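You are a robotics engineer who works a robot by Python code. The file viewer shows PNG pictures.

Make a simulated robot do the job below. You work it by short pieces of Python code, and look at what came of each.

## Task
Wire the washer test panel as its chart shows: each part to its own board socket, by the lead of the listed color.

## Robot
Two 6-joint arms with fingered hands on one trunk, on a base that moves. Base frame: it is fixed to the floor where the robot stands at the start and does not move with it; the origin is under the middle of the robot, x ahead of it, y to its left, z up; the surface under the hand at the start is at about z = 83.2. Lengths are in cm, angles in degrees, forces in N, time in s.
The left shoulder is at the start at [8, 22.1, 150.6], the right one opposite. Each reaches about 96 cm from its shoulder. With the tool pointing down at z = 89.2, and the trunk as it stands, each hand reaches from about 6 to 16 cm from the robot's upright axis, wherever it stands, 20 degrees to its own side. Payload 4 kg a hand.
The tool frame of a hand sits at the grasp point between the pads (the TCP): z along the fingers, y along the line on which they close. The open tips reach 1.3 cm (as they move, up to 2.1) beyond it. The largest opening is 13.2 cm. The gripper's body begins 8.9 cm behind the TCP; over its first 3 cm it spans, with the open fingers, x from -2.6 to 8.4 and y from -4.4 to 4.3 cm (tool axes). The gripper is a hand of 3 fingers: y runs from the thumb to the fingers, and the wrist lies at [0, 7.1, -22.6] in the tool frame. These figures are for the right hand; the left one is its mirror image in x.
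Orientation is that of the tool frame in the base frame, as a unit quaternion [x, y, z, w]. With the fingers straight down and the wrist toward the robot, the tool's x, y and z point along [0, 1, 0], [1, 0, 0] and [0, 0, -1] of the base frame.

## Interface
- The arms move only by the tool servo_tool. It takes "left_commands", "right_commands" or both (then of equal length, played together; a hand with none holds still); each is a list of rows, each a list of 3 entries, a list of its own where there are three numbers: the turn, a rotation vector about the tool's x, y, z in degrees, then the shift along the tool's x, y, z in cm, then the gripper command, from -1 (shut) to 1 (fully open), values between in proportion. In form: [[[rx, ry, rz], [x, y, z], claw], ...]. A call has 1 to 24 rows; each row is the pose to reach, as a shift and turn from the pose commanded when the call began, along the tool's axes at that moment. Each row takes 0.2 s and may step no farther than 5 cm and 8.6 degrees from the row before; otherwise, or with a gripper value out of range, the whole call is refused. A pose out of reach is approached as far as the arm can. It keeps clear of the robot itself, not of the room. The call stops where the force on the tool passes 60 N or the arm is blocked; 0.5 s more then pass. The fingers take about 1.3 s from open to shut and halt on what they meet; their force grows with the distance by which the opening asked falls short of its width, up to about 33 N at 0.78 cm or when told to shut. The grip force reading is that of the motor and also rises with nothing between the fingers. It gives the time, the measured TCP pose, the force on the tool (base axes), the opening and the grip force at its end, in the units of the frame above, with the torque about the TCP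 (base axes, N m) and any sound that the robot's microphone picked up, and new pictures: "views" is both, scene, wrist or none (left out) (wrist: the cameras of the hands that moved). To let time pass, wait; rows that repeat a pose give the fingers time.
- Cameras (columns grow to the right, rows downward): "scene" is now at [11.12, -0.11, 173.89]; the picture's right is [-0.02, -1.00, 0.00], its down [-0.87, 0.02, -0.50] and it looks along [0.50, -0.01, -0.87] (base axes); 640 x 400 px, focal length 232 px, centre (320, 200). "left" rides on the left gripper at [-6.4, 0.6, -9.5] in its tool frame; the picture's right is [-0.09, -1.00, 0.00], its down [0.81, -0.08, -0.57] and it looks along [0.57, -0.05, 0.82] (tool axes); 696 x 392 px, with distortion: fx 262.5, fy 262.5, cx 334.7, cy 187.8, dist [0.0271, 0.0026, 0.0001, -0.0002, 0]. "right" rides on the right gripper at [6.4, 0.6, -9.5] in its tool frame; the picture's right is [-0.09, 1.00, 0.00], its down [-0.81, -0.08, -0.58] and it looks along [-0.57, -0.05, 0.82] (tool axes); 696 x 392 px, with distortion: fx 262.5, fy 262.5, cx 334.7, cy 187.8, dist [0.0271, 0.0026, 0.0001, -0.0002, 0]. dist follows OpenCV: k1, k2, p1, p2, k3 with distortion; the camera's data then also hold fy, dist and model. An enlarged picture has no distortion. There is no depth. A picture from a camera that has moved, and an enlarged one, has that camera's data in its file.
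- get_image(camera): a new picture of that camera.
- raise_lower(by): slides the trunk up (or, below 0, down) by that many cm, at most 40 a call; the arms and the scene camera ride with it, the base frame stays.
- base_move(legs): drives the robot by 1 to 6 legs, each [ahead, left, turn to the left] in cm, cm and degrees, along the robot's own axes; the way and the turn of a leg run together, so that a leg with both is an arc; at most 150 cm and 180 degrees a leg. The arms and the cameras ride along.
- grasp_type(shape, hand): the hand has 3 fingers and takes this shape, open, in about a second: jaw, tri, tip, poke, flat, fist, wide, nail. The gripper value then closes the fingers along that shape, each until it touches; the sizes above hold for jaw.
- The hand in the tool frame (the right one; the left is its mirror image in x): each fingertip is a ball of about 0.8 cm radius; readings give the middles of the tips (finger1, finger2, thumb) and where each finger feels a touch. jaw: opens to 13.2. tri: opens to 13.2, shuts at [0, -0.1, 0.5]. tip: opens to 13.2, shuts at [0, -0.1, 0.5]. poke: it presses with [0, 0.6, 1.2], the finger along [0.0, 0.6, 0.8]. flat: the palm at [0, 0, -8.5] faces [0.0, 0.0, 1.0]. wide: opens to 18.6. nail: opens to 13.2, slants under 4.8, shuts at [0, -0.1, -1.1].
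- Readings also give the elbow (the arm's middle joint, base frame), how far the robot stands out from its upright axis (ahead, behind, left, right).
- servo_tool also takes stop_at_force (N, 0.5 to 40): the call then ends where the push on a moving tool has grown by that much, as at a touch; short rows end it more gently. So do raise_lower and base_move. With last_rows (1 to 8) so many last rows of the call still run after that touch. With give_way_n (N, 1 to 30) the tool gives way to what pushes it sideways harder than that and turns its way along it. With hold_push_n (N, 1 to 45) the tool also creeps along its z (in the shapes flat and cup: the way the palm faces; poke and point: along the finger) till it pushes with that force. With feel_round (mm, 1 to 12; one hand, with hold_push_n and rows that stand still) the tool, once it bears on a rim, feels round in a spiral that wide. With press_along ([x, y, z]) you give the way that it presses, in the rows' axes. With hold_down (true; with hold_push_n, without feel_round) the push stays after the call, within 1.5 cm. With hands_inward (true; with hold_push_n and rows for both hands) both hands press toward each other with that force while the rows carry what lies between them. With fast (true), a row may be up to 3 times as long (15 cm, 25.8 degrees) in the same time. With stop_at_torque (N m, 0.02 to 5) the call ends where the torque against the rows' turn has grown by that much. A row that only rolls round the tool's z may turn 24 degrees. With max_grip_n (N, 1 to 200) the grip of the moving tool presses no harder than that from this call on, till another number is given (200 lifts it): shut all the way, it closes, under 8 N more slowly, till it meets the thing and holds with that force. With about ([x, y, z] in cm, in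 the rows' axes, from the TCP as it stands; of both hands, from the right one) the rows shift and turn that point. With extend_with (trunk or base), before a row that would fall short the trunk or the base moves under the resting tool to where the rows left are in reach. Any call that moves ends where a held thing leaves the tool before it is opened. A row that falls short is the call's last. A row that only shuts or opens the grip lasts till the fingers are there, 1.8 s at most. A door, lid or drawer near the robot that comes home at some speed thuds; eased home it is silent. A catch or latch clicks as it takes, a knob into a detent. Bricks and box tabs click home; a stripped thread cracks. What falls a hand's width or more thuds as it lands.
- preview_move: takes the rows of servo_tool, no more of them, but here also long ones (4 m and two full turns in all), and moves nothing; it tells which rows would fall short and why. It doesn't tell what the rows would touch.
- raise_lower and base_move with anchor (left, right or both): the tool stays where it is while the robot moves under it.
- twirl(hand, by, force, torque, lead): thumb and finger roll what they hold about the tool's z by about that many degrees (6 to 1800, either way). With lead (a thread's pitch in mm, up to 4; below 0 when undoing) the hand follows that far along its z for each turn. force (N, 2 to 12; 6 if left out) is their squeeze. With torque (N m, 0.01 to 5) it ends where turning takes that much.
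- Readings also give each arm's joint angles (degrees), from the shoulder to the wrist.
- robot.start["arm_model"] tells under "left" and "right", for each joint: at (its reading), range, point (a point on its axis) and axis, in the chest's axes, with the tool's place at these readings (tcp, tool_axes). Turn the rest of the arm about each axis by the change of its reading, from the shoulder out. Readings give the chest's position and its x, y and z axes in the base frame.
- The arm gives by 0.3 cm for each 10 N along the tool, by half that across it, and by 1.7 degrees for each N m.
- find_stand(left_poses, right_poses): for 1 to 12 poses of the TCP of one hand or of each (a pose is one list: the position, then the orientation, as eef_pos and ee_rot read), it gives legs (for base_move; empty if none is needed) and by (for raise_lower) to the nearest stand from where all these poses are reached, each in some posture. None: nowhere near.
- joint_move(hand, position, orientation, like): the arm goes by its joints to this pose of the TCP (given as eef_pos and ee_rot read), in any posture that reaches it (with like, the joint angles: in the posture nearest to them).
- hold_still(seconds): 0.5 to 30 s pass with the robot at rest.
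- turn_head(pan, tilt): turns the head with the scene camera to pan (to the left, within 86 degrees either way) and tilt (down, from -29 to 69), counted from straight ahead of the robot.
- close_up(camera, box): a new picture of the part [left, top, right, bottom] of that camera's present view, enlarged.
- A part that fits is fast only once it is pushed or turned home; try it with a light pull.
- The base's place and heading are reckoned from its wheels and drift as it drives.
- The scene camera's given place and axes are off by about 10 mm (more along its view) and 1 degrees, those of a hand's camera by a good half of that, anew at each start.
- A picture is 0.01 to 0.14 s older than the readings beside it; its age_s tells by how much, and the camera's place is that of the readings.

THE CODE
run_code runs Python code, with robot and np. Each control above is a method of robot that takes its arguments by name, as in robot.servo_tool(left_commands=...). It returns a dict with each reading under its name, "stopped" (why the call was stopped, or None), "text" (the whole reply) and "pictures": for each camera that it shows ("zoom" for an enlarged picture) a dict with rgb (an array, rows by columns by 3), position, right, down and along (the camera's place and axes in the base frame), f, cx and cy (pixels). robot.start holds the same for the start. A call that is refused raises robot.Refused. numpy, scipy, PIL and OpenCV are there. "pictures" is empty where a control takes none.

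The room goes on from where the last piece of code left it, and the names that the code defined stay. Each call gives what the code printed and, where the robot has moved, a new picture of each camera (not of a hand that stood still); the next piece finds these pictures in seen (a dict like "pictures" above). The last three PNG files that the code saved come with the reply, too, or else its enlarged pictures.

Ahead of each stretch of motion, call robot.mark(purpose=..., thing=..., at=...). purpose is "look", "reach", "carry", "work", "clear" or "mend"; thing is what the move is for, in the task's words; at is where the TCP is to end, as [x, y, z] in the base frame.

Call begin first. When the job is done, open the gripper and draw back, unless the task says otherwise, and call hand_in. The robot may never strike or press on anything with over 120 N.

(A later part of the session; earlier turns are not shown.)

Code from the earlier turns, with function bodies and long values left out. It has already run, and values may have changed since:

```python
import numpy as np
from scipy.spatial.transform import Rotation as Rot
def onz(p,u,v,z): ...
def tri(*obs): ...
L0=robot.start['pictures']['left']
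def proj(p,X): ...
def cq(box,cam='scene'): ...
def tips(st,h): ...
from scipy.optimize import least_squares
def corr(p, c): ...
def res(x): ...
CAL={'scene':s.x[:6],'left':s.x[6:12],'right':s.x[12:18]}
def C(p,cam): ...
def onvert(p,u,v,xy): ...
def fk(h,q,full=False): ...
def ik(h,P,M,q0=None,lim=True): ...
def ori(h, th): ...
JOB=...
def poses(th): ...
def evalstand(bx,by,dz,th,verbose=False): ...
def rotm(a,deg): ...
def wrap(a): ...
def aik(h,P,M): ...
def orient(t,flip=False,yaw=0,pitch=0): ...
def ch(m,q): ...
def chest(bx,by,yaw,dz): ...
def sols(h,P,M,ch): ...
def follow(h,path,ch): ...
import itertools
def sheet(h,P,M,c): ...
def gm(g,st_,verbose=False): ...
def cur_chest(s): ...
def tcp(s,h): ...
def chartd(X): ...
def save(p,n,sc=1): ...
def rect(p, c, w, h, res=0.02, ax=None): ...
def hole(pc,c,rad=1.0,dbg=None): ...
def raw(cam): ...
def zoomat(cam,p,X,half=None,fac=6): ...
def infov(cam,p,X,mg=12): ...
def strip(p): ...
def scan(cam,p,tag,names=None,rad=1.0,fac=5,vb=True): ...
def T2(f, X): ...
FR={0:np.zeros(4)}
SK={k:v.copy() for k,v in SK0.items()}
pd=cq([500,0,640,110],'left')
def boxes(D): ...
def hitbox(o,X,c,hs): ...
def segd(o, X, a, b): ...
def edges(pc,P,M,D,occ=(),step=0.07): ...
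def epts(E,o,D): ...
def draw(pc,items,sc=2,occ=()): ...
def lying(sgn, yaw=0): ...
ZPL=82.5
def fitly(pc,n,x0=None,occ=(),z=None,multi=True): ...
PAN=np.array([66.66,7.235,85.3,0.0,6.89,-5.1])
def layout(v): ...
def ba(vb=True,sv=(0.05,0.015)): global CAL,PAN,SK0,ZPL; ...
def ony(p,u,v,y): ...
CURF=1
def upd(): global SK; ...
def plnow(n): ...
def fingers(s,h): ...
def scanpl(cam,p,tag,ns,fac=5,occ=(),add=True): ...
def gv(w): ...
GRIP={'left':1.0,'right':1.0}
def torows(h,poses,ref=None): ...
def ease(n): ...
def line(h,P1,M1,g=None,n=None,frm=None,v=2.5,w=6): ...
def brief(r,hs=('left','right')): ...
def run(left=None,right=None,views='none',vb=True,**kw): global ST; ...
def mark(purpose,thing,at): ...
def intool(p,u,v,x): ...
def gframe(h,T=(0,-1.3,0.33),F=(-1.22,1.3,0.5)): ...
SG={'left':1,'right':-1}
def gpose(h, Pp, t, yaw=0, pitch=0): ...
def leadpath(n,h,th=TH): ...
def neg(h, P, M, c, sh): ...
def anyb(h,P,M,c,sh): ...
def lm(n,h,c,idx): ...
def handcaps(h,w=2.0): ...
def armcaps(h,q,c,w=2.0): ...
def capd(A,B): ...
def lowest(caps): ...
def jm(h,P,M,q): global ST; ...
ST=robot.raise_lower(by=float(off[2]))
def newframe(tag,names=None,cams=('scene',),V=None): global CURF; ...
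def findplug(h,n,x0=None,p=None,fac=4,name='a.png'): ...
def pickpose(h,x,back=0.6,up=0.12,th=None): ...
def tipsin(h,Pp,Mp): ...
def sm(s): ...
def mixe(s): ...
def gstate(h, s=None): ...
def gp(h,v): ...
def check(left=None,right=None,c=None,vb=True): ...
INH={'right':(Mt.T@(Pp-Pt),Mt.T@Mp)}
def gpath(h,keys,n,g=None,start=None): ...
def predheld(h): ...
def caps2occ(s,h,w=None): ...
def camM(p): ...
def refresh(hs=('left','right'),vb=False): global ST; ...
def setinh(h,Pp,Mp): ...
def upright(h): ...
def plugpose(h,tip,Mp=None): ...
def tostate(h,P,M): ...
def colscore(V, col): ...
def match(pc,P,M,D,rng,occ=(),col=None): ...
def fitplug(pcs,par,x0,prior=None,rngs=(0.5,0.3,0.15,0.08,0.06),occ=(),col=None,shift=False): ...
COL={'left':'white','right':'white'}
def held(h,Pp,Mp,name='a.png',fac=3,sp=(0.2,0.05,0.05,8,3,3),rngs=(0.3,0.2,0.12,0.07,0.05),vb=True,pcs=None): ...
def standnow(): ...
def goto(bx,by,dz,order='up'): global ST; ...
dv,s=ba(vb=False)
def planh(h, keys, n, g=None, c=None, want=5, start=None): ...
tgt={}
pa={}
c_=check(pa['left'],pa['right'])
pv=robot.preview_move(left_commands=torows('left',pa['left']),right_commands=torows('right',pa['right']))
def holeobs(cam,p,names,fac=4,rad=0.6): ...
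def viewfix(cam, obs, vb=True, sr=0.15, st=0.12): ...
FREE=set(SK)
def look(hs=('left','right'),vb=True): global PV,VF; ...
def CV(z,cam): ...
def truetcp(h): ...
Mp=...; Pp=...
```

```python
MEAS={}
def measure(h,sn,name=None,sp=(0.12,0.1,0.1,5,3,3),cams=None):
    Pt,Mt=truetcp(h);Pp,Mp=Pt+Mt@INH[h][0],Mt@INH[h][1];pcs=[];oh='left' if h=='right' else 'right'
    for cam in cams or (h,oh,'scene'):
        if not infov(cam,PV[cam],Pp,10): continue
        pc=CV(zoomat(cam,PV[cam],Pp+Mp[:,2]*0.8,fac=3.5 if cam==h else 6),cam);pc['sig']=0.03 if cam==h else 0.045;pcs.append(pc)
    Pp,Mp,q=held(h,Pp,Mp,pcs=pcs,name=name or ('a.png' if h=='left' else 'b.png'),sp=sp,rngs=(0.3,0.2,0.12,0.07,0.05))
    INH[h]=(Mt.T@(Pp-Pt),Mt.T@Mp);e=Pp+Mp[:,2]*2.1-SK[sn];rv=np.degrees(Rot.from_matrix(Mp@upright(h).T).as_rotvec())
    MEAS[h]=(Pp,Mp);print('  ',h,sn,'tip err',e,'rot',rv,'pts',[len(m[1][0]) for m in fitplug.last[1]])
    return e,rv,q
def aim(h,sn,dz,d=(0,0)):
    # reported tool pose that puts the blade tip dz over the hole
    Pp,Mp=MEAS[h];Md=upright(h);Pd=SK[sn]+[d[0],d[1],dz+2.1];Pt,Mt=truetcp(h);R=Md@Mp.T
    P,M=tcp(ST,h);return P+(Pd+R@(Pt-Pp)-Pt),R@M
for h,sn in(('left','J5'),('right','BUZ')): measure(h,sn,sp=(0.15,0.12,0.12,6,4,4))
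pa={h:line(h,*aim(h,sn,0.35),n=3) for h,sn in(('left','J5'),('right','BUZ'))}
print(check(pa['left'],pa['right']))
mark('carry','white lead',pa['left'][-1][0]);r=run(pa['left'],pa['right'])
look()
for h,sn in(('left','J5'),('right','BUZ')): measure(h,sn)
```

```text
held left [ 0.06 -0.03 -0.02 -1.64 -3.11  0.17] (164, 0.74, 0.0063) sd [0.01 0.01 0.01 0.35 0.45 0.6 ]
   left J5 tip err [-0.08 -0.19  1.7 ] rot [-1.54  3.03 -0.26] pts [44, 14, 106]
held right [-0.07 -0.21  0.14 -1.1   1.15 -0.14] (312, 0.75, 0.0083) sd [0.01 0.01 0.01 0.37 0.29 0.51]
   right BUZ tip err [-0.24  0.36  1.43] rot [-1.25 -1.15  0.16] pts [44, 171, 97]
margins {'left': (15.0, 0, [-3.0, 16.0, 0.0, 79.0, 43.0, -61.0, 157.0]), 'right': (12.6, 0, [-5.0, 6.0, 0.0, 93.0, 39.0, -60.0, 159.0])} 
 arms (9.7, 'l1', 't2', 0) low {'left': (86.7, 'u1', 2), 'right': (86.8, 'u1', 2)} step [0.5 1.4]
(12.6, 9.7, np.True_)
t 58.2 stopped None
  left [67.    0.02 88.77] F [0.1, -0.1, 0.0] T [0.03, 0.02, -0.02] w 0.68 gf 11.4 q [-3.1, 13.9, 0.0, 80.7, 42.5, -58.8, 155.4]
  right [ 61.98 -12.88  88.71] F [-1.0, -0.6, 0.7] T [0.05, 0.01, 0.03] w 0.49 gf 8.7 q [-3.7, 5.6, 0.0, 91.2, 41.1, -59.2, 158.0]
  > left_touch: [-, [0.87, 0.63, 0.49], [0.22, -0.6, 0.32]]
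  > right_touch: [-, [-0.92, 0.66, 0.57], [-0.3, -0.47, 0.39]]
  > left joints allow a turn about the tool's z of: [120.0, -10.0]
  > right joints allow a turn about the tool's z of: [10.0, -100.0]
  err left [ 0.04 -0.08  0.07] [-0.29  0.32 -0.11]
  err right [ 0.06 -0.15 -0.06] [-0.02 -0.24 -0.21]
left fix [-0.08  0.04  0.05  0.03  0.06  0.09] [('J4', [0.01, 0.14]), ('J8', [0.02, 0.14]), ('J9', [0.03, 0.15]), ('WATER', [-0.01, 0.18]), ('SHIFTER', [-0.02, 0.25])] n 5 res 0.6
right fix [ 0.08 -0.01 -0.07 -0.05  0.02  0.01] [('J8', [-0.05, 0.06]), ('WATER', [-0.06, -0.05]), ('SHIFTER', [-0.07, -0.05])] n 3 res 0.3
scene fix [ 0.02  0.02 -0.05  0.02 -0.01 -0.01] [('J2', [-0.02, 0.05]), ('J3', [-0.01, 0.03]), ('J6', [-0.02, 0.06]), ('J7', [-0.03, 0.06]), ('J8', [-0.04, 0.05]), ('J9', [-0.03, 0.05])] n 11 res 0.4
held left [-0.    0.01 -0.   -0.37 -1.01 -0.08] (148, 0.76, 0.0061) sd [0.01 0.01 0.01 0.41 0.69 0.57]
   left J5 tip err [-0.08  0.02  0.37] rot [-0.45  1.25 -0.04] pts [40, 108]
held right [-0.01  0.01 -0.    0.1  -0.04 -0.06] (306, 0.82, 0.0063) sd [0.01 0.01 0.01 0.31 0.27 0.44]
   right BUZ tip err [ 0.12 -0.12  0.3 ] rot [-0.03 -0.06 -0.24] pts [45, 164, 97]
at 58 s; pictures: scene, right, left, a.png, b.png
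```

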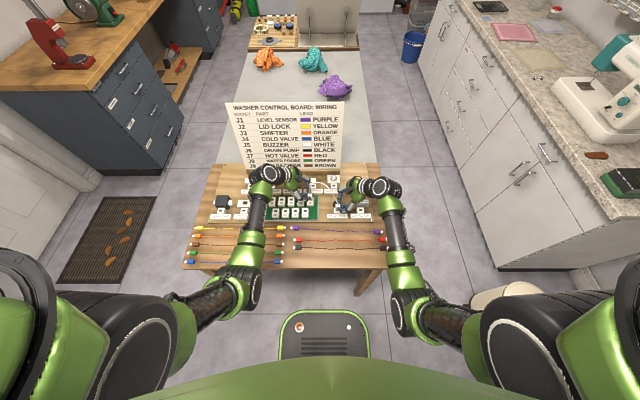

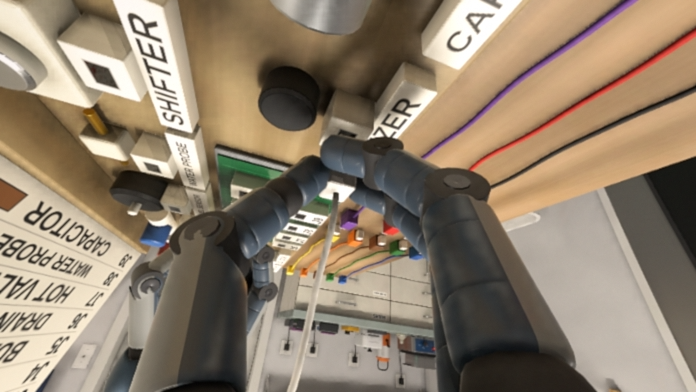

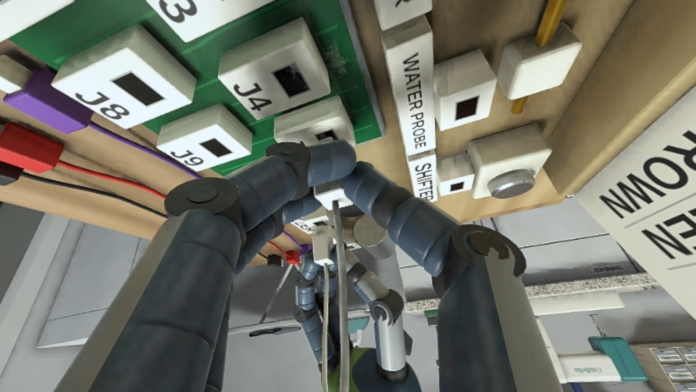

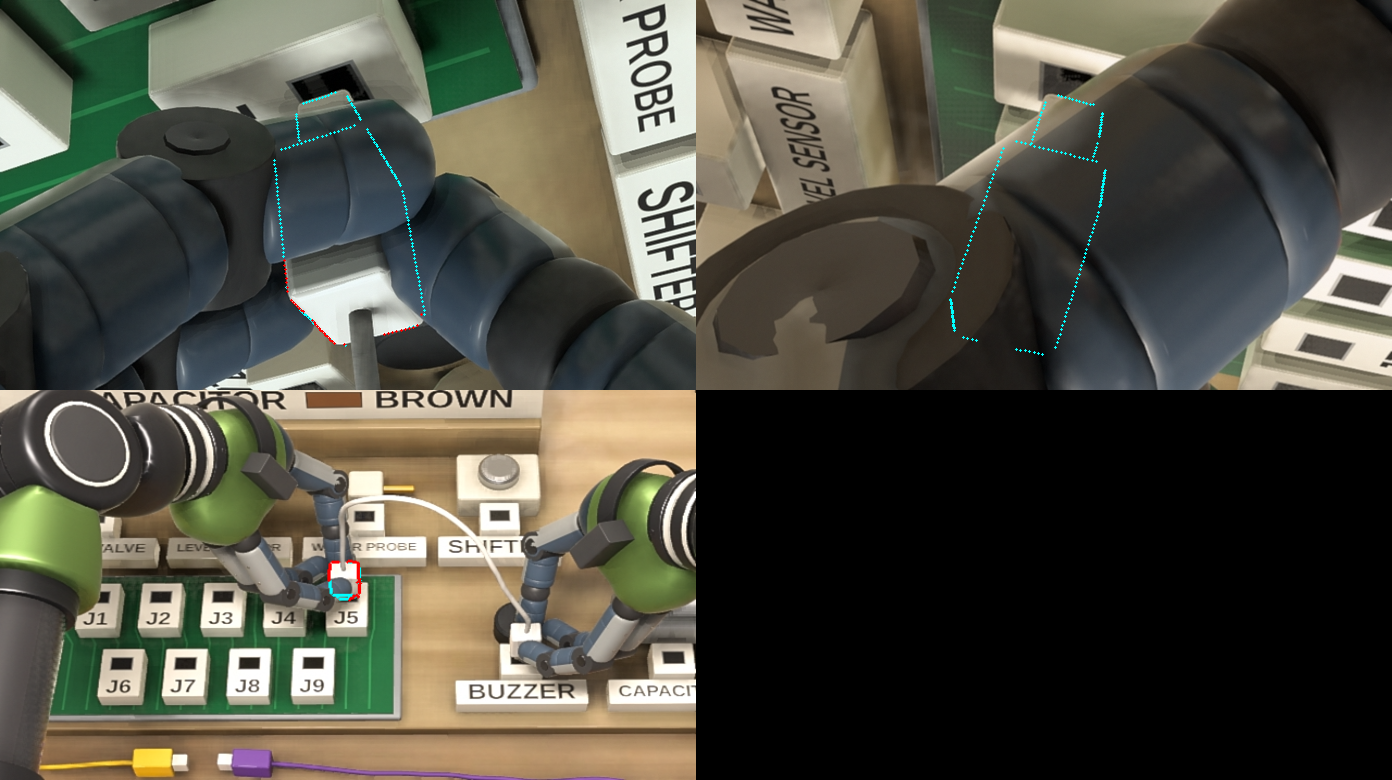

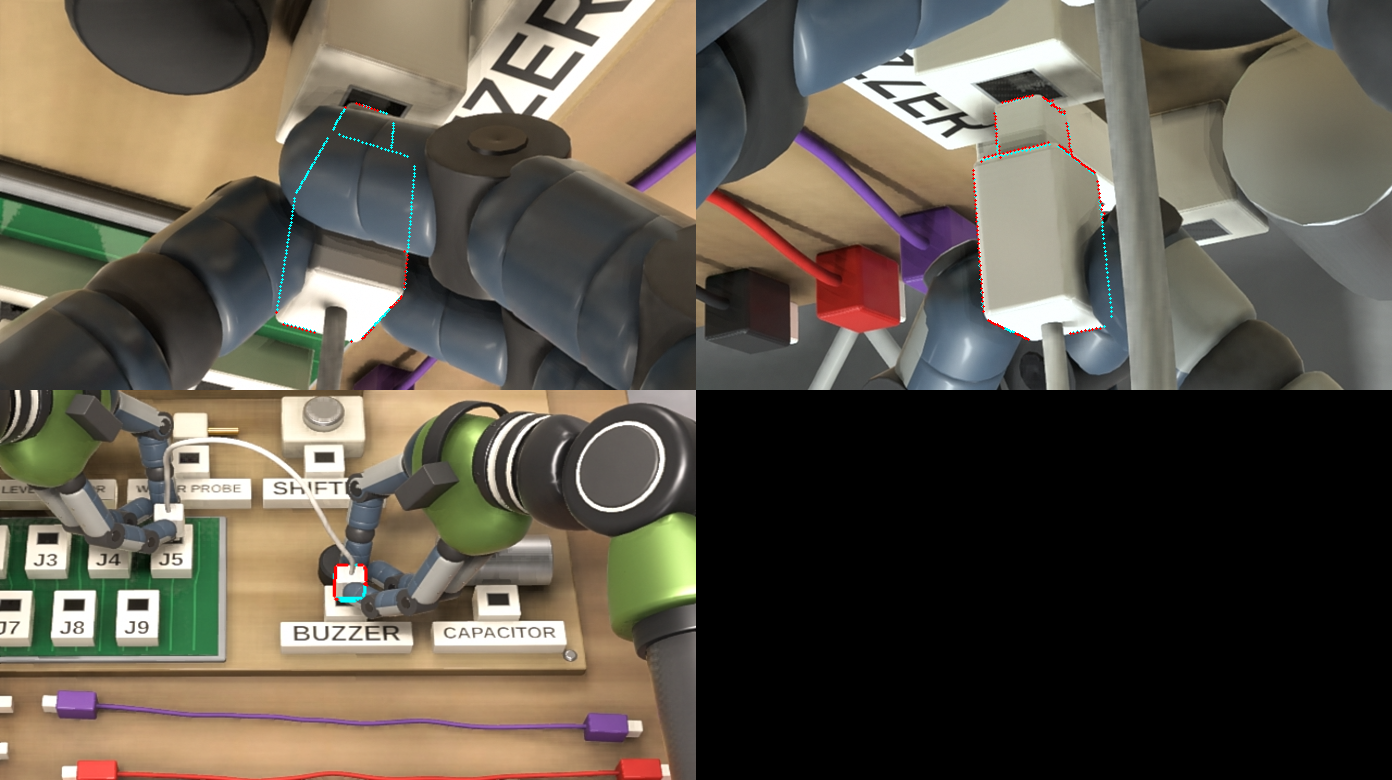

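```python
def insert(h,sn,depths=(0.2,0.05,-0.15,-0.4,-0.65,-0.85,-1.0),f=8,d=(0,0),**kw):
    path=[(*aim(h,sn,z,d),GRIP[h]) for z in depths]
    mark('work',COL[h]+' lead',path[-1][0])
    return run(**{h:path},stop_at_force=f,**kw)
r=insert('right','BUZ');print(r['right_fingertips'])
FREE.discard('BUZ');look(vb=False);measure('right','BUZ')
```

```text
t 60.4 stopped stopped in row 7 (right hand): the force on the tool changed by as much as was asked; the commanded pose now lies on the row's line, as far along as the tool got
  right [ 61.99 -12.89  87.77] F [-0.3, -0.4, 2.7] T [0.05, 0.06, -0.01] w 0.43 gf 20.4 q [-3.6, 5.8, 0.0, 89.5, 42.4, -58.4, 156.3]
  > left_touch: [-, [0.85, 0.6, 0.51], [0.2, -0.59, 0.26]]
  > right_touch: [-, [-0.88, 0.81, 0.49], [-0.15, -0.52, 0.37]]
  > right joints allow a turn about the tool's z of: [10.0, -100.0]
  > stopped in row 7 (right hand): the force on the tool changed by as much as was asked; the commanded pose now lies on the row's line, as far along as the tool got
  err right [ 0.05 -0.17  0.3 ] [ 0.4  -0.19  0.25]
[[1.14, -0.17, 0.09], [-1.24, 1.19, 0.53], [0.04, -1.0, 0.32]]
held right [-0.04  0.03 -0.09  1.89 -0.14  1.05] (277, 0.67, 0.0134) sd [0.01 0.01 0.01 0.4  0.43 0.63]
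   right BUZ tip err [ 0.04  0.02 -0.45] rot [ 2.23 -0.01 -0.8 ] pts [39, 144, 94]
at 60 s; pictures: scene, right, b.png
```

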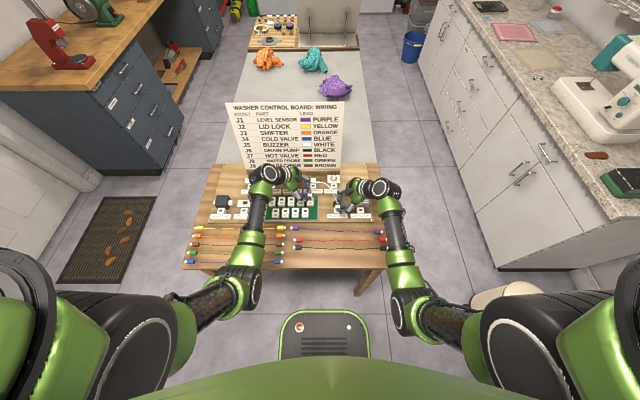

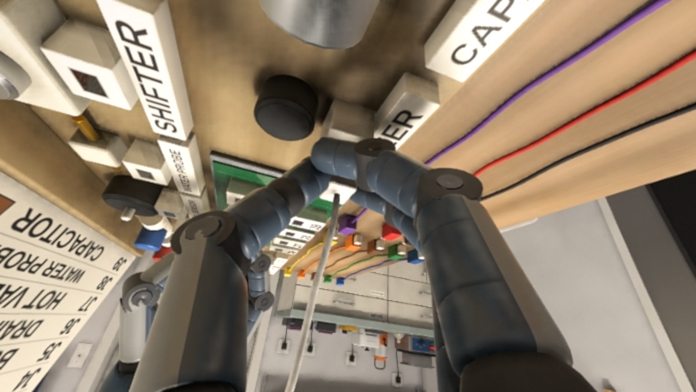

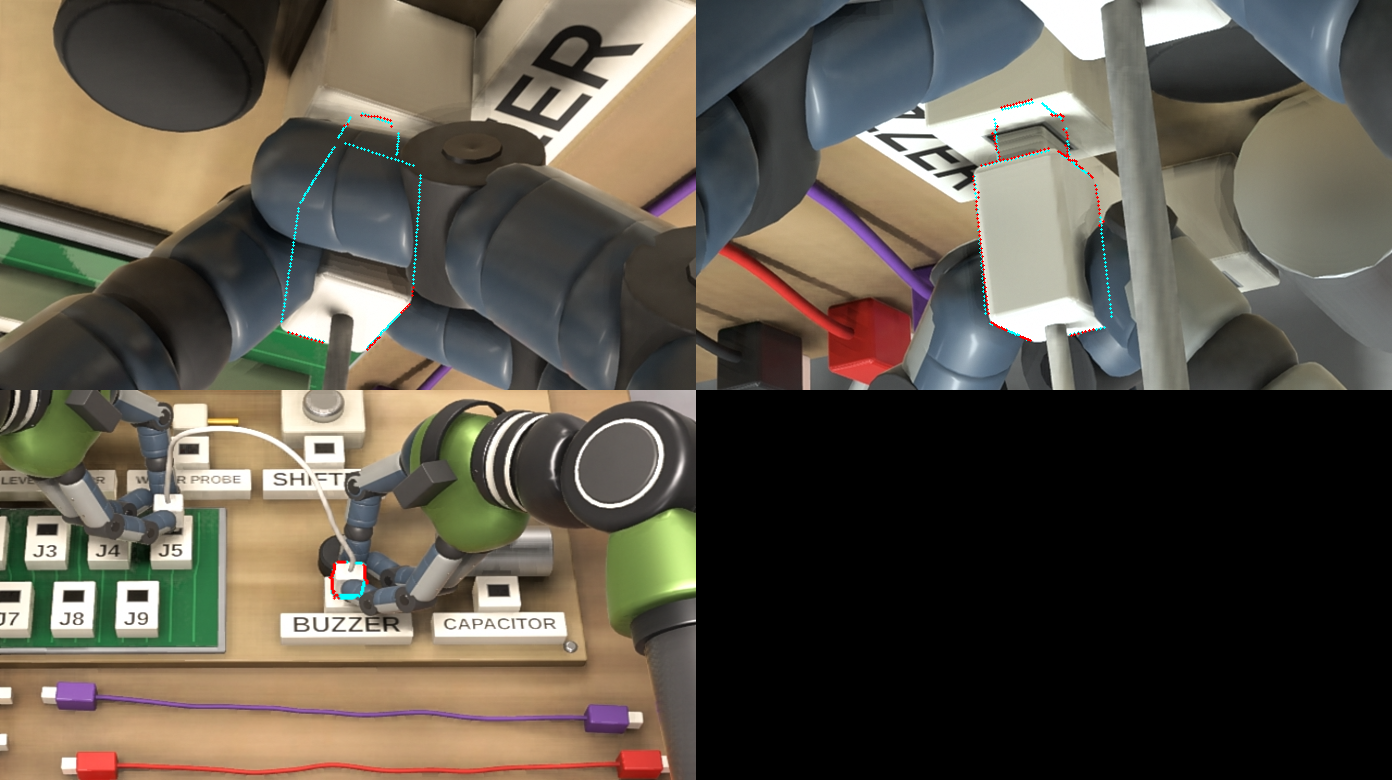

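```python
def push(h,dzs,f=22,**kw):
    P,M=tcp(ST,h);path=[(P+[0,0,-d],M,GRIP[h]) for d in dzs];mark('work',COL[h]+' lead',path[-1][0])
    return run(**{h:path},stop_at_force=f,**kw)
r=push('right',(0.2,0.4,0.55,0.7,0.85),f=20,max_grip_n=200);print(r['right_fingertips'])
look(vb=False);measure('right','BUZ')
```

```text
t 61.8 stopped None
  right [ 61.84 -12.88  87.56] F [-0.7, -1.1, 13.7] T [0.11, 0.06, 0.04] w 0.54 gf 32.6 q [-3.4, 5.9, 0.0, 88.8, 43.0, -58.0, 155.6]
  > left_touch: [-, [0.89, 0.64, 0.55], [0.27, -0.6, 0.29]]
  > right_touch: [-, [-0.91, 0.75, 0.43], [-0.1, -0.41, 0.24]]
  > right joints allow a turn about the tool's z of: [10.0, -110.0]
  err right [-0.15 -0.05  0.36] [ 0.24 -0.05 -0.02]
[[1.25, -0.52, -0.1], [-1.24, 1.19, 0.53], [0.02, -0.89, 0.21]]
held right [-0.06  0.07 -0.15  2.2   0.99  1.45] (283, 0.78, 0.0068) sd [0.01 0.01 0.01 0.38 0.4  0.55]
   right BUZ tip err [ 0.02  0.02 -0.53] rot [ 4.66 -1.04 -2.21] pts [37, 146, 100]
at 62 s; pictures: scene, b.png
```

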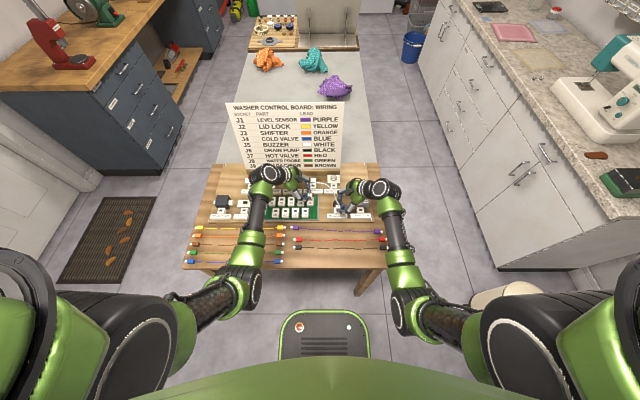

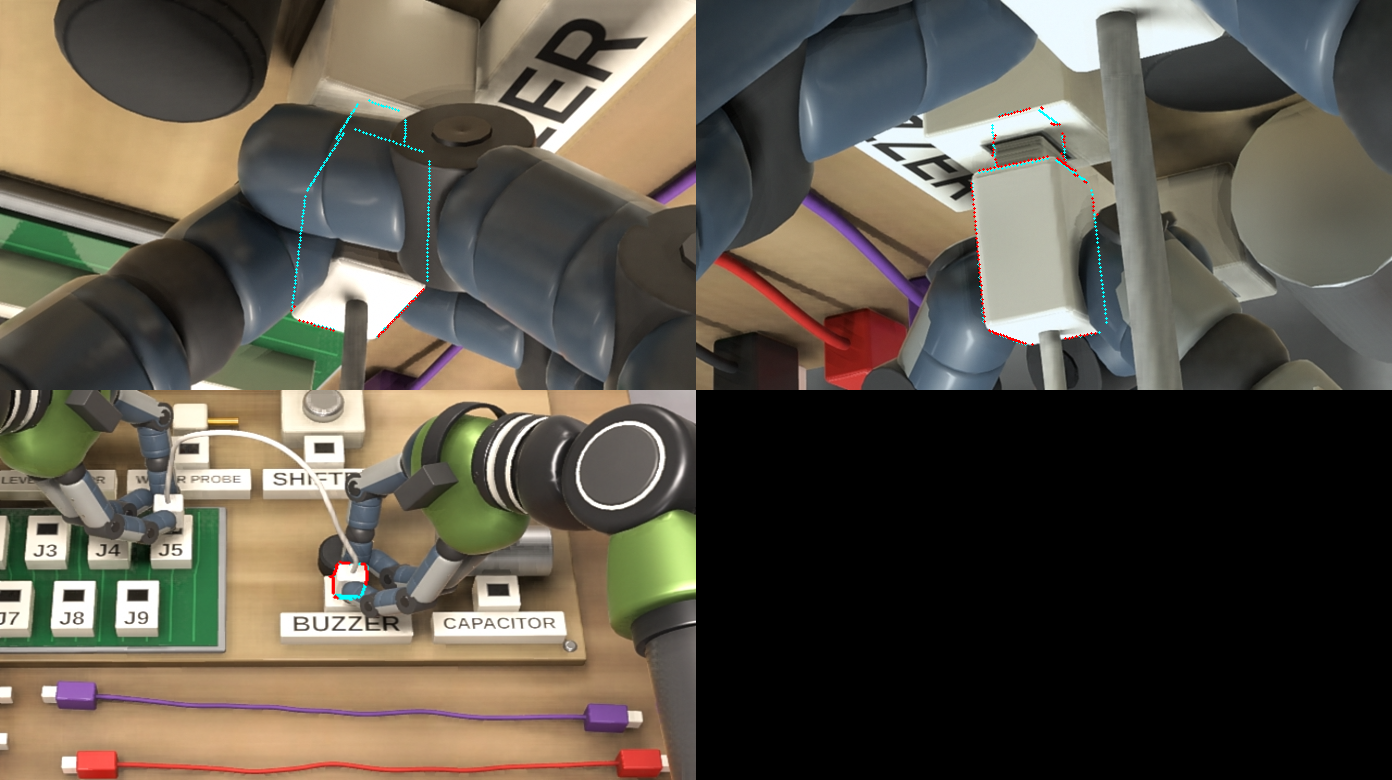

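```python
def push(h,dzs,f=22,d=(0,0),**kw):
    P,M=tcp(ST,h);path=[(P+[d[0],d[1],-z],M,GRIP[h]) for z in dzs];mark('work',COL[h]+' lead',path[-1][0])
    return run(**{h:path},stop_at_force=f,**kw)
r=push('right',(0.0,0.12,0.24,0.36,0.48,0.6),f=13,d=(0.03,0.22));print(r['right_fingertips'])
look(vb=False);measure('right','BUZ')
```

```text
t 63.2 stopped None
  right [ 61.98 -12.58  87.24] F [-2.6, -0.1, 17.0] T [0.1, 0.1, 0.01] w 0.58 gf 32.5 q [-3.7, 6.1, 0.0, 87.8, 43.1, -57.3, 155.3]
  > left_touch: [-, [0.89, 0.66, 0.46], [0.2, -0.62, 0.24]]
  > right_touch: [-, [-0.93, 0.85, 0.43], [-0.05, -0.4, 0.19]]
  > right joints allow a turn about the tool's z of: [10.0, -110.0]
  > heard: snap
  err right [0.06 0.1  0.32] [ 0.04  0.03 -0.01]
[[1.25, -0.52, -0.1], [-1.18, 1.21, 0.37], [0.02, -0.89, 0.21]]
held right [-0.02  0.02 -0.02 -4.55 -0.78  0.62] (236, 0.74, 0.008) sd [0.01 0.01 0.01 0.38 0.49 0.56]
   right BUZ tip err [-0.    0.01 -0.93] rot [ 0.08 -0.07 -2.84] pts [24, 112, 100]
at 63 s; pictures: scene, right, b.png
```

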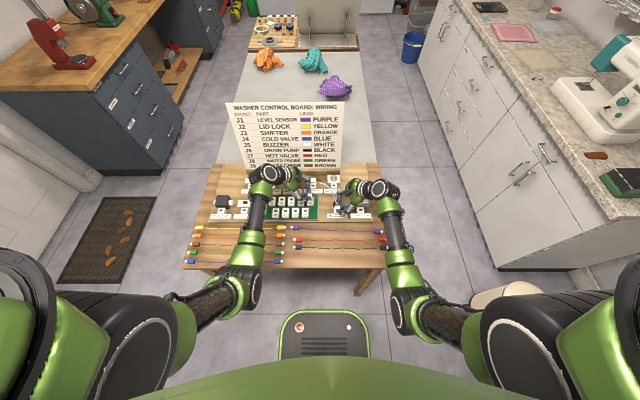

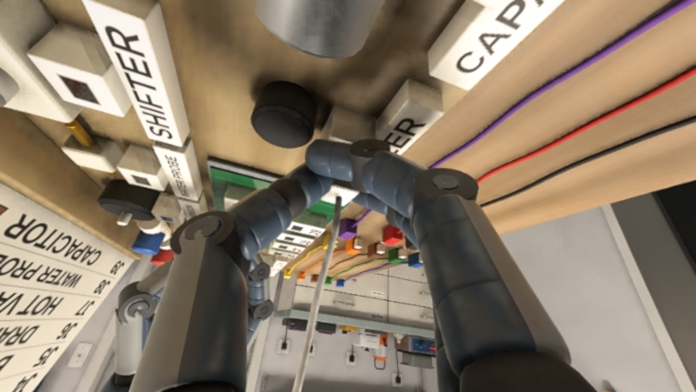

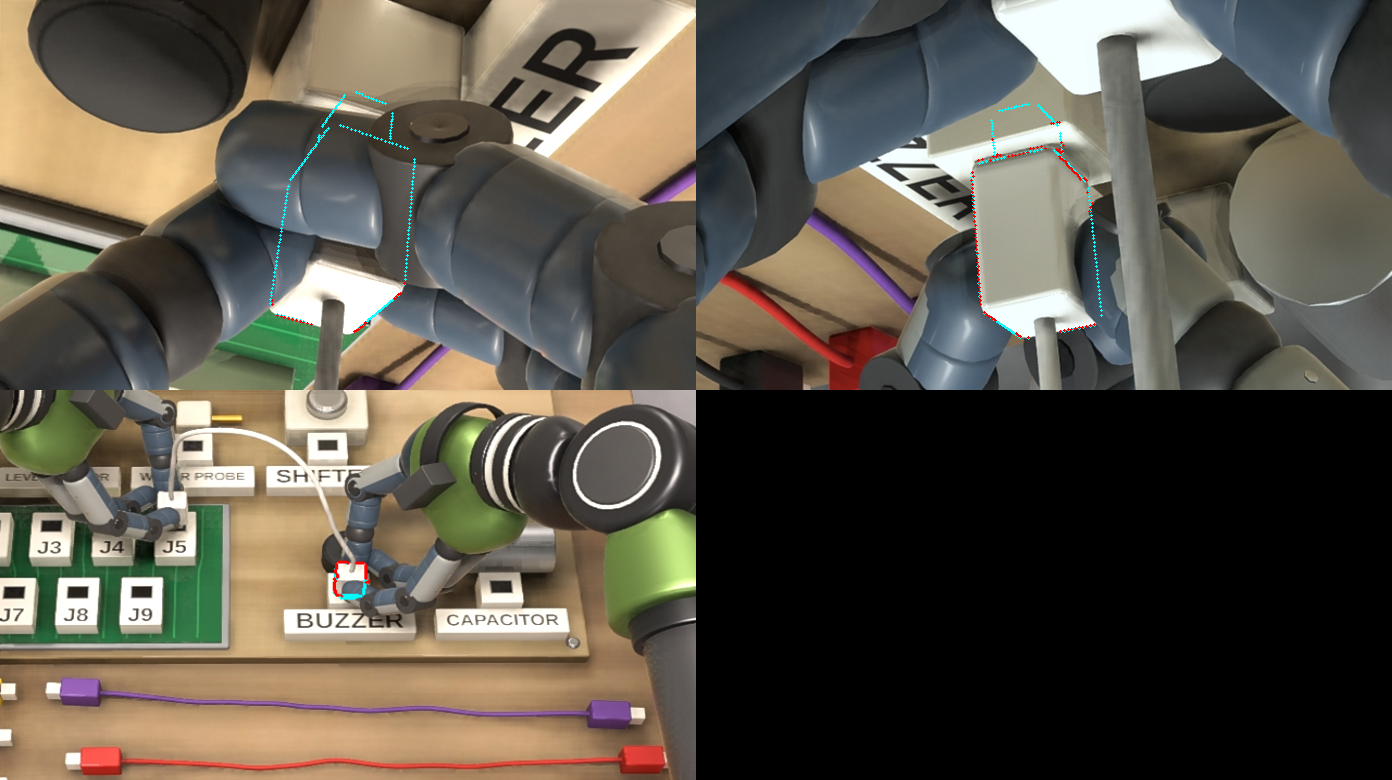

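```python
e,rv,q=measure('left','J5')
r=insert('left','J5',depths=(0.2,0.05,-0.15,-0.35,-0.55),f=6,max_grip_n=200)
FREE.discard('J5');look(vb=False);e,rv,q=measure('left','J5')
def tiltfix(rv): return np.clip([-np.radians(rv[1])*2.3,np.radians(rv[0])*2.3],-0.25,0.25)
if e[2]<-0.2:
    d=tiltfix(rv)+[0,-0.1];print('d',d)
    r=push('left',(0.15,0.35,0.55,0.75,0.9,1.05,1.2),f=23,d=d)
    look(vb=False);e,rv,q=measure('left','J5')
```

```text
held left [-0.   -0.01  0.   -0.09  0.34  0.27] (146, 0.79, 0.0074) sd [0.01 0.01 0.01 0.45 0.65 0.58]
   left J5 tip err [-0.15  0.04  0.44] rot [-0.49  0.82 -0.34] pts [43, 103]
t 64.9 stopped None
  left [66.95  0.07 87.9 ] F [0.1, 0.0, 4.7] T [-0.06, 0.05, -0.01] w 0.58 gf 33.6 q [-3.3, 13.7, 0.0, 79.5, 42.8, -56.8, 154.2]
  > left_touch: [-, [0.93, 0.73, 0.39], [0.16, -0.54, 0.28]]
  > right_touch: [-, [-0.89, 0.83, 0.36], [-0.05, -0.46, 0.24]]
  > left joints allow a turn about the tool's z of: [130.0, -10.0]
  err left [-0.04  0.02  0.06] [-0.31 -0.16  0.  ]
held left [-0.08 -0.06 -0.08 -0.78  0.82 -2.21] (130, 0.76, 0.0046) sd [0.01 0.01 0.01 0.4  0.73 0.75]
   left J5 tip err [-0.05 -0.03 -0.27] rot [-1.08 -0.92  2.26] pts [33, 97]
d [ 0.04 -0.14]
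t 66.7 stopped None
  left [67.09 -0.11 87.35] F [-1.1, 1.3, 12.2] T [-0.05, 0.1, -0.06] w 0.62 gf 32.9 q [-3.3, 14.1, 0.0, 77.7, 43.7, -55.7, 153.0]
  > left_touch: [-, [0.9, 0.78, 0.39], [0.12, -0.43, 0.24]]
  > right_touch: [-, [-0.94, 0.79, 0.4], [-0.09, -0.4, 0.21]]
  > left joints allow a turn about the tool's z of: [330.0, -10.0]
  > heard: snap
  err left [ 0.08 -0.03  0.46] [-0.28 -0.05 -0.09]
held left [ -0.02   0.04   0.07 -12.46  -0.21   1.1 ] (123, 0.47, 0.0219) sd [0.02 0.01 0.01 0.63 1.16 1.54]
   left J5 tip err [ 0.03 -0.7  -0.97] rot [-13.66  -0.93   1.  ] pts [20, 103]
at 67 s; pictures: scene, left, a.png
```

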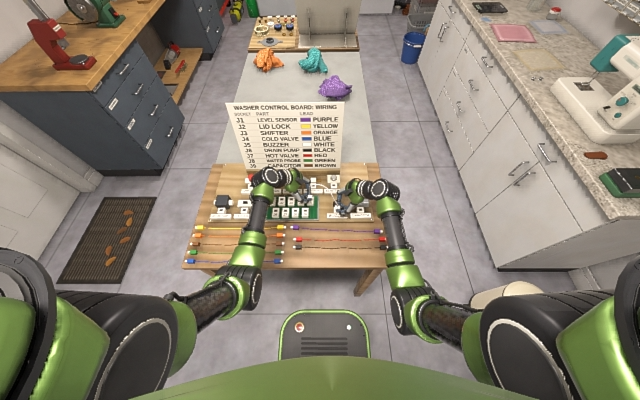

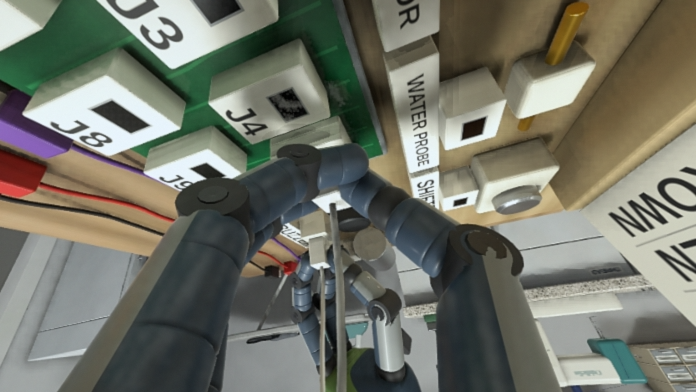

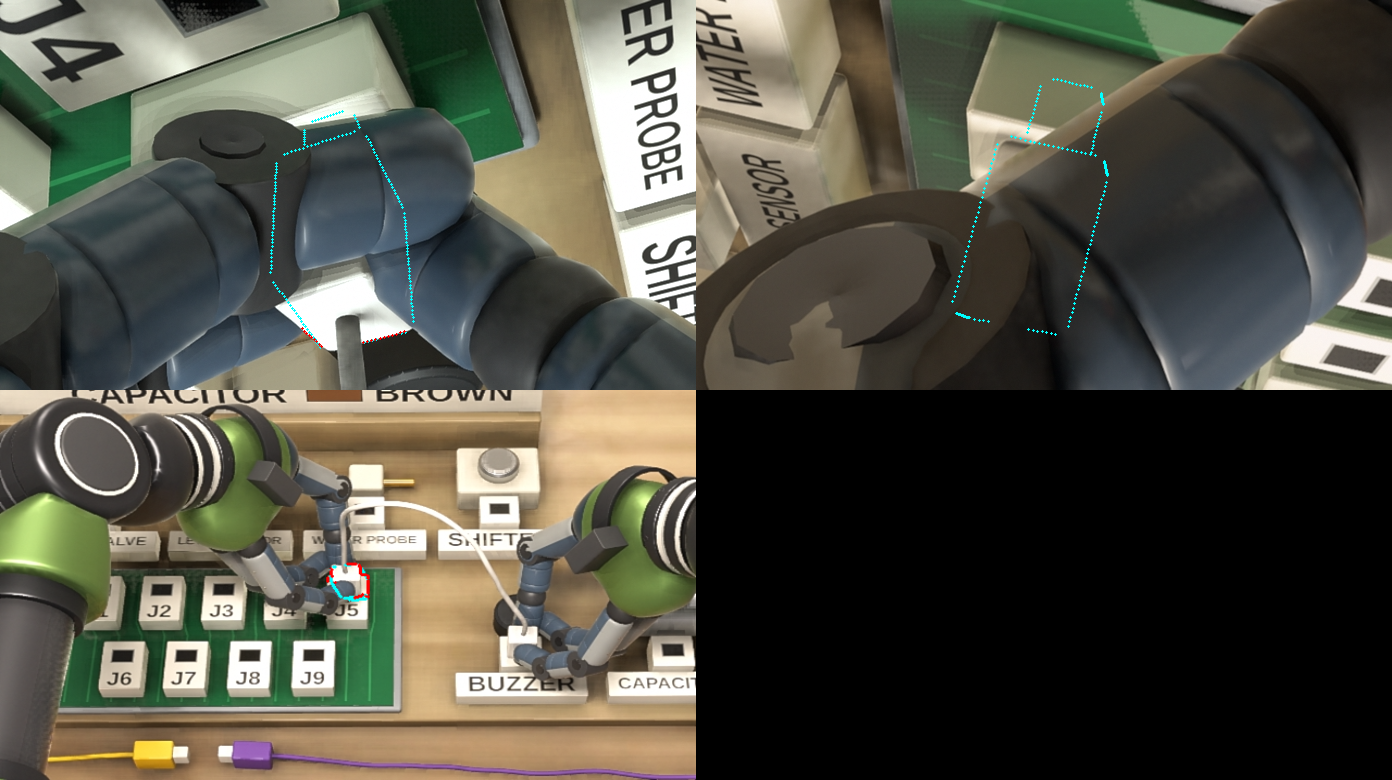

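```python
def release_path(h,w=2.6,up=7.0):
    P,M=tcp(ST,h);g=gstate(h);out=[(P+[0,0,0.4],M,gv(w)),(P+[0,0,0.45],M,gv(w))]
    d=np.array([0,SG[h]*0.55,0.83])
    for s in(0.8,2.0,3.6,5.2,6.4,7.0): out.append((P+[0,0,0.45]+d*s*up/7,M,gv(w)))
    return out
pa={h:release_path(h) for h in SG}
print(check(pa['left'],pa['right']))
mark('clear','white lead',pa['left'][-1][0]);r=run(pa['left'],pa['right']);refresh()
save(cq([260,150,400,238]),'a.png',2)
```

```text
margins {'left': (14.9, 7, [1.0, 15.0, 0.0, 87.0, 42.0, -66.0, 157.0]), 'right': (13.3, 7, [2.0, 7.0, 0.0, 96.0, 42.0, -68.0, 159.0])} 
 arms (9.7, 'l1', 't1', 0) low {'left': (85.5, 'u1', 0), 'right': (85.5, 'u1', 0)} step [1.6 0. ]
(13.3, 9.7, True)
t 68.9 stopped None
  left [67.32  3.82 92.85] F [0.0, 0.1, 0.7] T [-0.01, 0.0, 0.02] w 2.62 gf 0.0 q [1.2, 13.7, 0.0, 88.0, 42.0, -66.1, 156.9]
  right [ 61.96 -16.44  92.82] F [-0.1, -0.6, 0.0] T [0.03, -0.01, 0.01] w 2.65 gf 0.1 q [1.3, 6.0, 0.0, 97.6, 42.1, -67.7, 158.5]
  > left joints allow a turn about the tool's z of: [90.0, -10.0]
  > right joints allow a turn about the tool's z of: [10.0, -90.0]
  err left [ 0.29  0.03 -0.72] [0.23 0.08 0.05]
  err right [-0.12  0.12 -0.71] [-0.2   0.09 -0.11]
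at 69 s; pictures: scene, right, left, a.png
```

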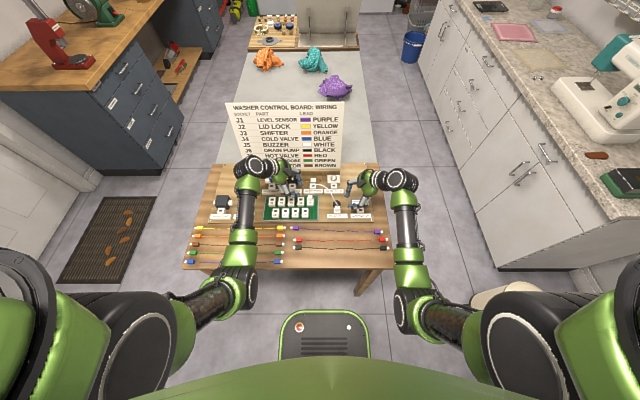

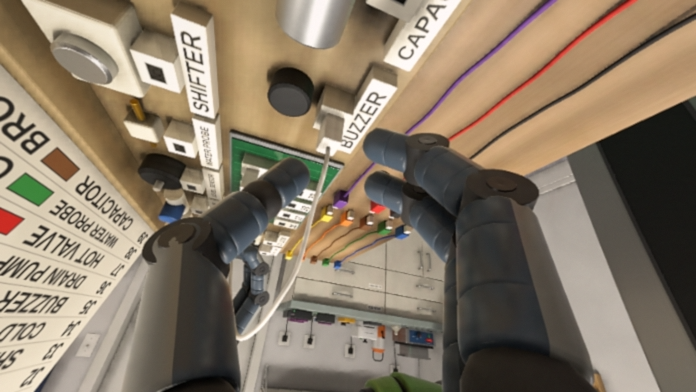

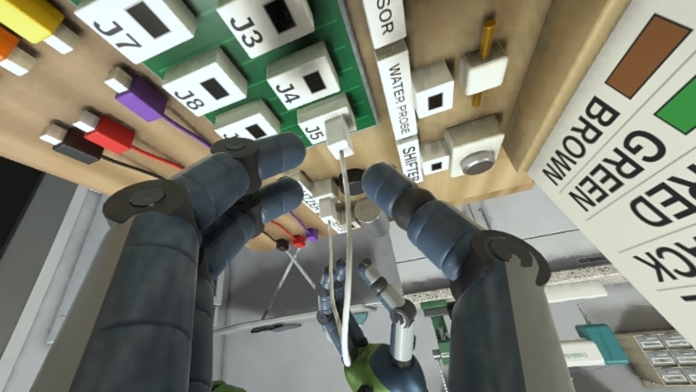

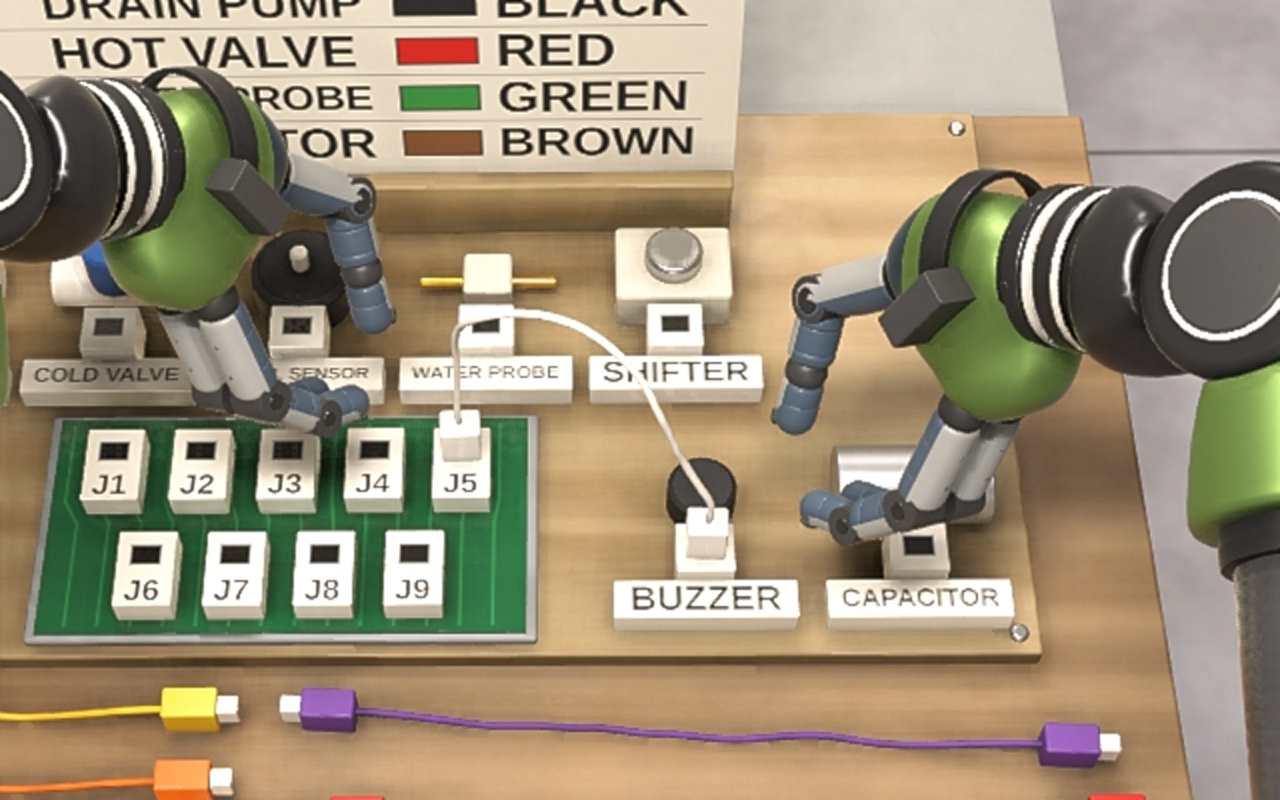

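```python
from scipy.optimize import minimize
def elastica(d,L=30.,N=30):
    def pts(th): return np.r_[[[0,0]],np.cumsum(np.stack([np.cos(th),np.sin(th)],1)*L/N,0)]
    def f(th):
        a=np.r_[np.pi/2,th,-np.pi/2];p=pts(th);return (np.diff(a)**2).sum()+2*((p[-1]-[d,0])**2).sum()+0.0006*p[:,1].sum()
    return pts(minimize(f,np.linspace(1.5,-1.5,N)).x)
ARCH={}
for n,(sl,sr,*_) in JOB.items():
    a,b=SK0[sl],SK0[sr];d=np.linalg.norm(a-b);p=elastica(d);ARCH[n]=a+[0,0,2.4]+p[:,:1]*(b-a)/d+p[:,1:]*[0,0,1];print(n,round(d,1),round(p[:,1].max(),1),end='; ')
def handw(h,P,M,w=1.0): return [(P+M@a,P+M@b,r,n) for a,b,r,n in handcaps(h,w)]
def pen(caps,X,rad):
    best=(-9,'',0)
    for a,b,r,n in caps:
        t=np.clip((X-a)@(b-a)/((b-a)@(b-a)),0,1);p=r+rad-np.linalg.norm(X-a-t[:,None]*(b-a),axis=1);i=p.argmax()
        if p[i]>best[0]: best=(p[i],n,X[i,2])
    return best
names=[n for n in JOB];COST={}
print()
for B in names:
    s=''
    for A in names:
        if A==B: continue
        c=0;t=''
        for h,sn in zip(('left','right'),JOB[B][:2]):
            caps=[]
            for k in(0,1,2,3): caps+=handw(h,*gpose(h,SK0[sn]+[0,0,1.8]+np.array([0,SG[h]*0.55*max(0,k-1),k])*1.5,-28))
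            p=pen(caps,ARCH[A],0.15)
            PX=np.array([SK0[k]+[0,dy,z] for k in JOB[A][:2] for dy in(-.3,.3) for z in(.7,1.7)]);pr=pen(handw(h,*gpose(h,SK0[sn]+[0,0,1.8],-28)),PX,0.7)
            if p[0]>0: c+=p[0]*(1.5 if p[2]<92 else 1)+0.5;t+=' %s:%s%.1f@%d'%(h[0],p[1],p[0],p[2])
            if pr[0]>-0.1: c+=2+5*pr[0];t+=' RIGID %s:%s%.1f'%(h[0],pr[1],pr[0])
        COST[A,B]=c
        if t: s+=' [%s%s]'%(A,t)
    print(B,':',s)
rest=[n for n in names if n!='white'];out=[]
for p in itertools.permutations(rest):
    c=sum(COST[p[i],p[j]] for i in range(8) for j in range(i+1,8))
    ok=all(p.index(a)<p.index(b) for a,b in(('black','red'),('red','purple'),('blue','green'),('green','brown'),('brown','orange'),('orange','yellow')))
    out.append((round(c,1),ok,p))
out.sort();print(out[:4]);print([o for o in out if o[1]][:5])
```

```text
purple 10.6 12.1; yellow 15.8 10.8; orange 19.3 9.6; blue 14.7 11.2; white 12.1 11.8; black 22.5 7.9; red 20.2 9.1; green 14.2 11.3; brown 22.5 7.9; 
purple :  [yellow l:l30.9@98] [orange r:l30.3@96] [black l:l30.1@95] [red l:palm1.7@96] [green r:palm1.2@96]
yellow :  [orange r:cam1.4@97] [blue r:palm2.8@97] [green r:hand2.5@99]
orange :  [purple l:hand3.6@98] [yellow l:palm2.3@97] [blue l:t31.2@98] [red l:palm1.9@96]
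blue :  [orange r:palm2.0@97] [white r:palm2.4@98] [red l:l31.0@95] [green r:t31.0@97] [brown r:l30.0@91]
white :  [purple l:brk0.7@99] [orange l:palm0.8@95] [blue l:hand2.8@97] [green l:l31.2@95]
black :  [yellow r:t31.3@93] [red r:u10.1@90] [green r:hand0.8@97]
red :  [white r:cam1.1@98] [green r:palm2.8@97]
green :  [yellow l:cam1.2@98] [orange l:t30.6@91 r:palm0.9@95] [red l:palm0.2@94]
brown :  [yellow l:cam1.1@97] [blue l:t30.1@92] [red l:cam1.4@95] [green l:palm0.5@96]
[(np.float64(11.0), False, ('brown', 'orange', 'purple', 'black', 'yellow', 'blue', 'red', 'green')), (np.float64(11.0), False, ('orange', 'brown', 'purple', 'black', 'yellow', 'blue', 'red', 'green')), (np.float64(11.0), False, ('orange', 'purple', 'black', 'brown', 'yellow', 'blue', 'red', 'green')), (np.float64(11.0), False, ('orange', 'purple', 'brown', 'black', 'yellow', 'blue', 'red', 'green'))]
[(np.float64(20.2), True, ('black', 'blue', 'green', 'brown', 'orange', 'red', 'purple', 'yellow')), (np.float64(20.2), True, ('blue', 'black', 'green', 'brown', 'orange', 'red', 'purple', 'yellow')), (np.float64(21.6), True, ('black', 'blue', 'green', 'brown', 'orange', 'red', 'yellow', 'purple')), (np.float64(21.6), True, ('black', 'blue', 'green', 'brown', 'orange', 'yellow', 'red', 'purple')), (np.float64(21.6), True, ('blue', 'black', 'green', 'brown', 'orange', 'red', 'yellow', 'purple'))]
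at 69 s; pictures: none, as the robot has not moved
```

```python
def boxpen(caps,c,hs,R=np.eye(3)):
    best=(-9,'')
    for a,b,r,n in caps:
        X=(a+(b-a)*np.linspace(0,1,15)[:,None]-c)@R;d=np.linalg.norm(np.maximum(np.abs(X)-hs,0),axis=1).min()
        best=max(best,(round(r-d,2),n))
    return best
for th in(58,52):
  for back in(0.6,0.75):
    s=''
    for w in(1.8,1.5,1.3,1.0):
        P,M=pickpose('right',np.array([46.3,-29,0]),back,0.25,th);caps=handw('right',P,M,w)
        s+=' w%.1f: %s near %s|'%(w,boxpen(caps,np.array([49.7,-29,ZPL]),np.array([.7,1.2,.9])),boxpen(caps,np.array([42.9,-29,ZPL]),np.array([.7,1.2,.9]))[0])
    print(th,back,s)
```

```text
58 0.6  w1.8: (np.float64(0.37), 't1') near 0.52| w1.5: (np.float64(0.29), 't1') near 0.48| w1.3: (np.float64(0.23), 't1') near 0.45| w1.0: (np.float64(0.16), 't1') near 0.41|
58 0.75  w1.8: (np.float64(0.28), 't1') near 0.52| w1.5: (np.float64(0.2), 't1') near 0.48| w1.3: (np.float64(0.15), 't1') near 0.44| w1.0: (np.float64(0.06), 't1') near 0.39|
52 0.6  w1.8: (np.float64(0.38), 't1') near 0.5| w1.5: (np.float64(0.3), 't1') near 0.45| w1.3: (np.float64(0.25), 't1') near 0.41| w1.0: (np.float64(0.17), 't1') near 0.37|
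52 0.75  w1.8: (np.float64(0.29), 't1') near 0.5| w1.5: (np.float64(0.21), 't1') near 0.45| w1.3: (np.float64(0.16), 't1') near 0.41| w1.0: (np.float64(0.08), 't1') near 0.37|
at 69 s; pictures: none, as the robot has not moved
```

```python
save(pd,'a.png',2);save(L0['rgb'][195:315,390:510],'b.png',6)
sD=cq([195,180,260,222]);save(sD,'c.png',2)
```

```text
at 69 s; pictures: a.png, b.png, c.png
```

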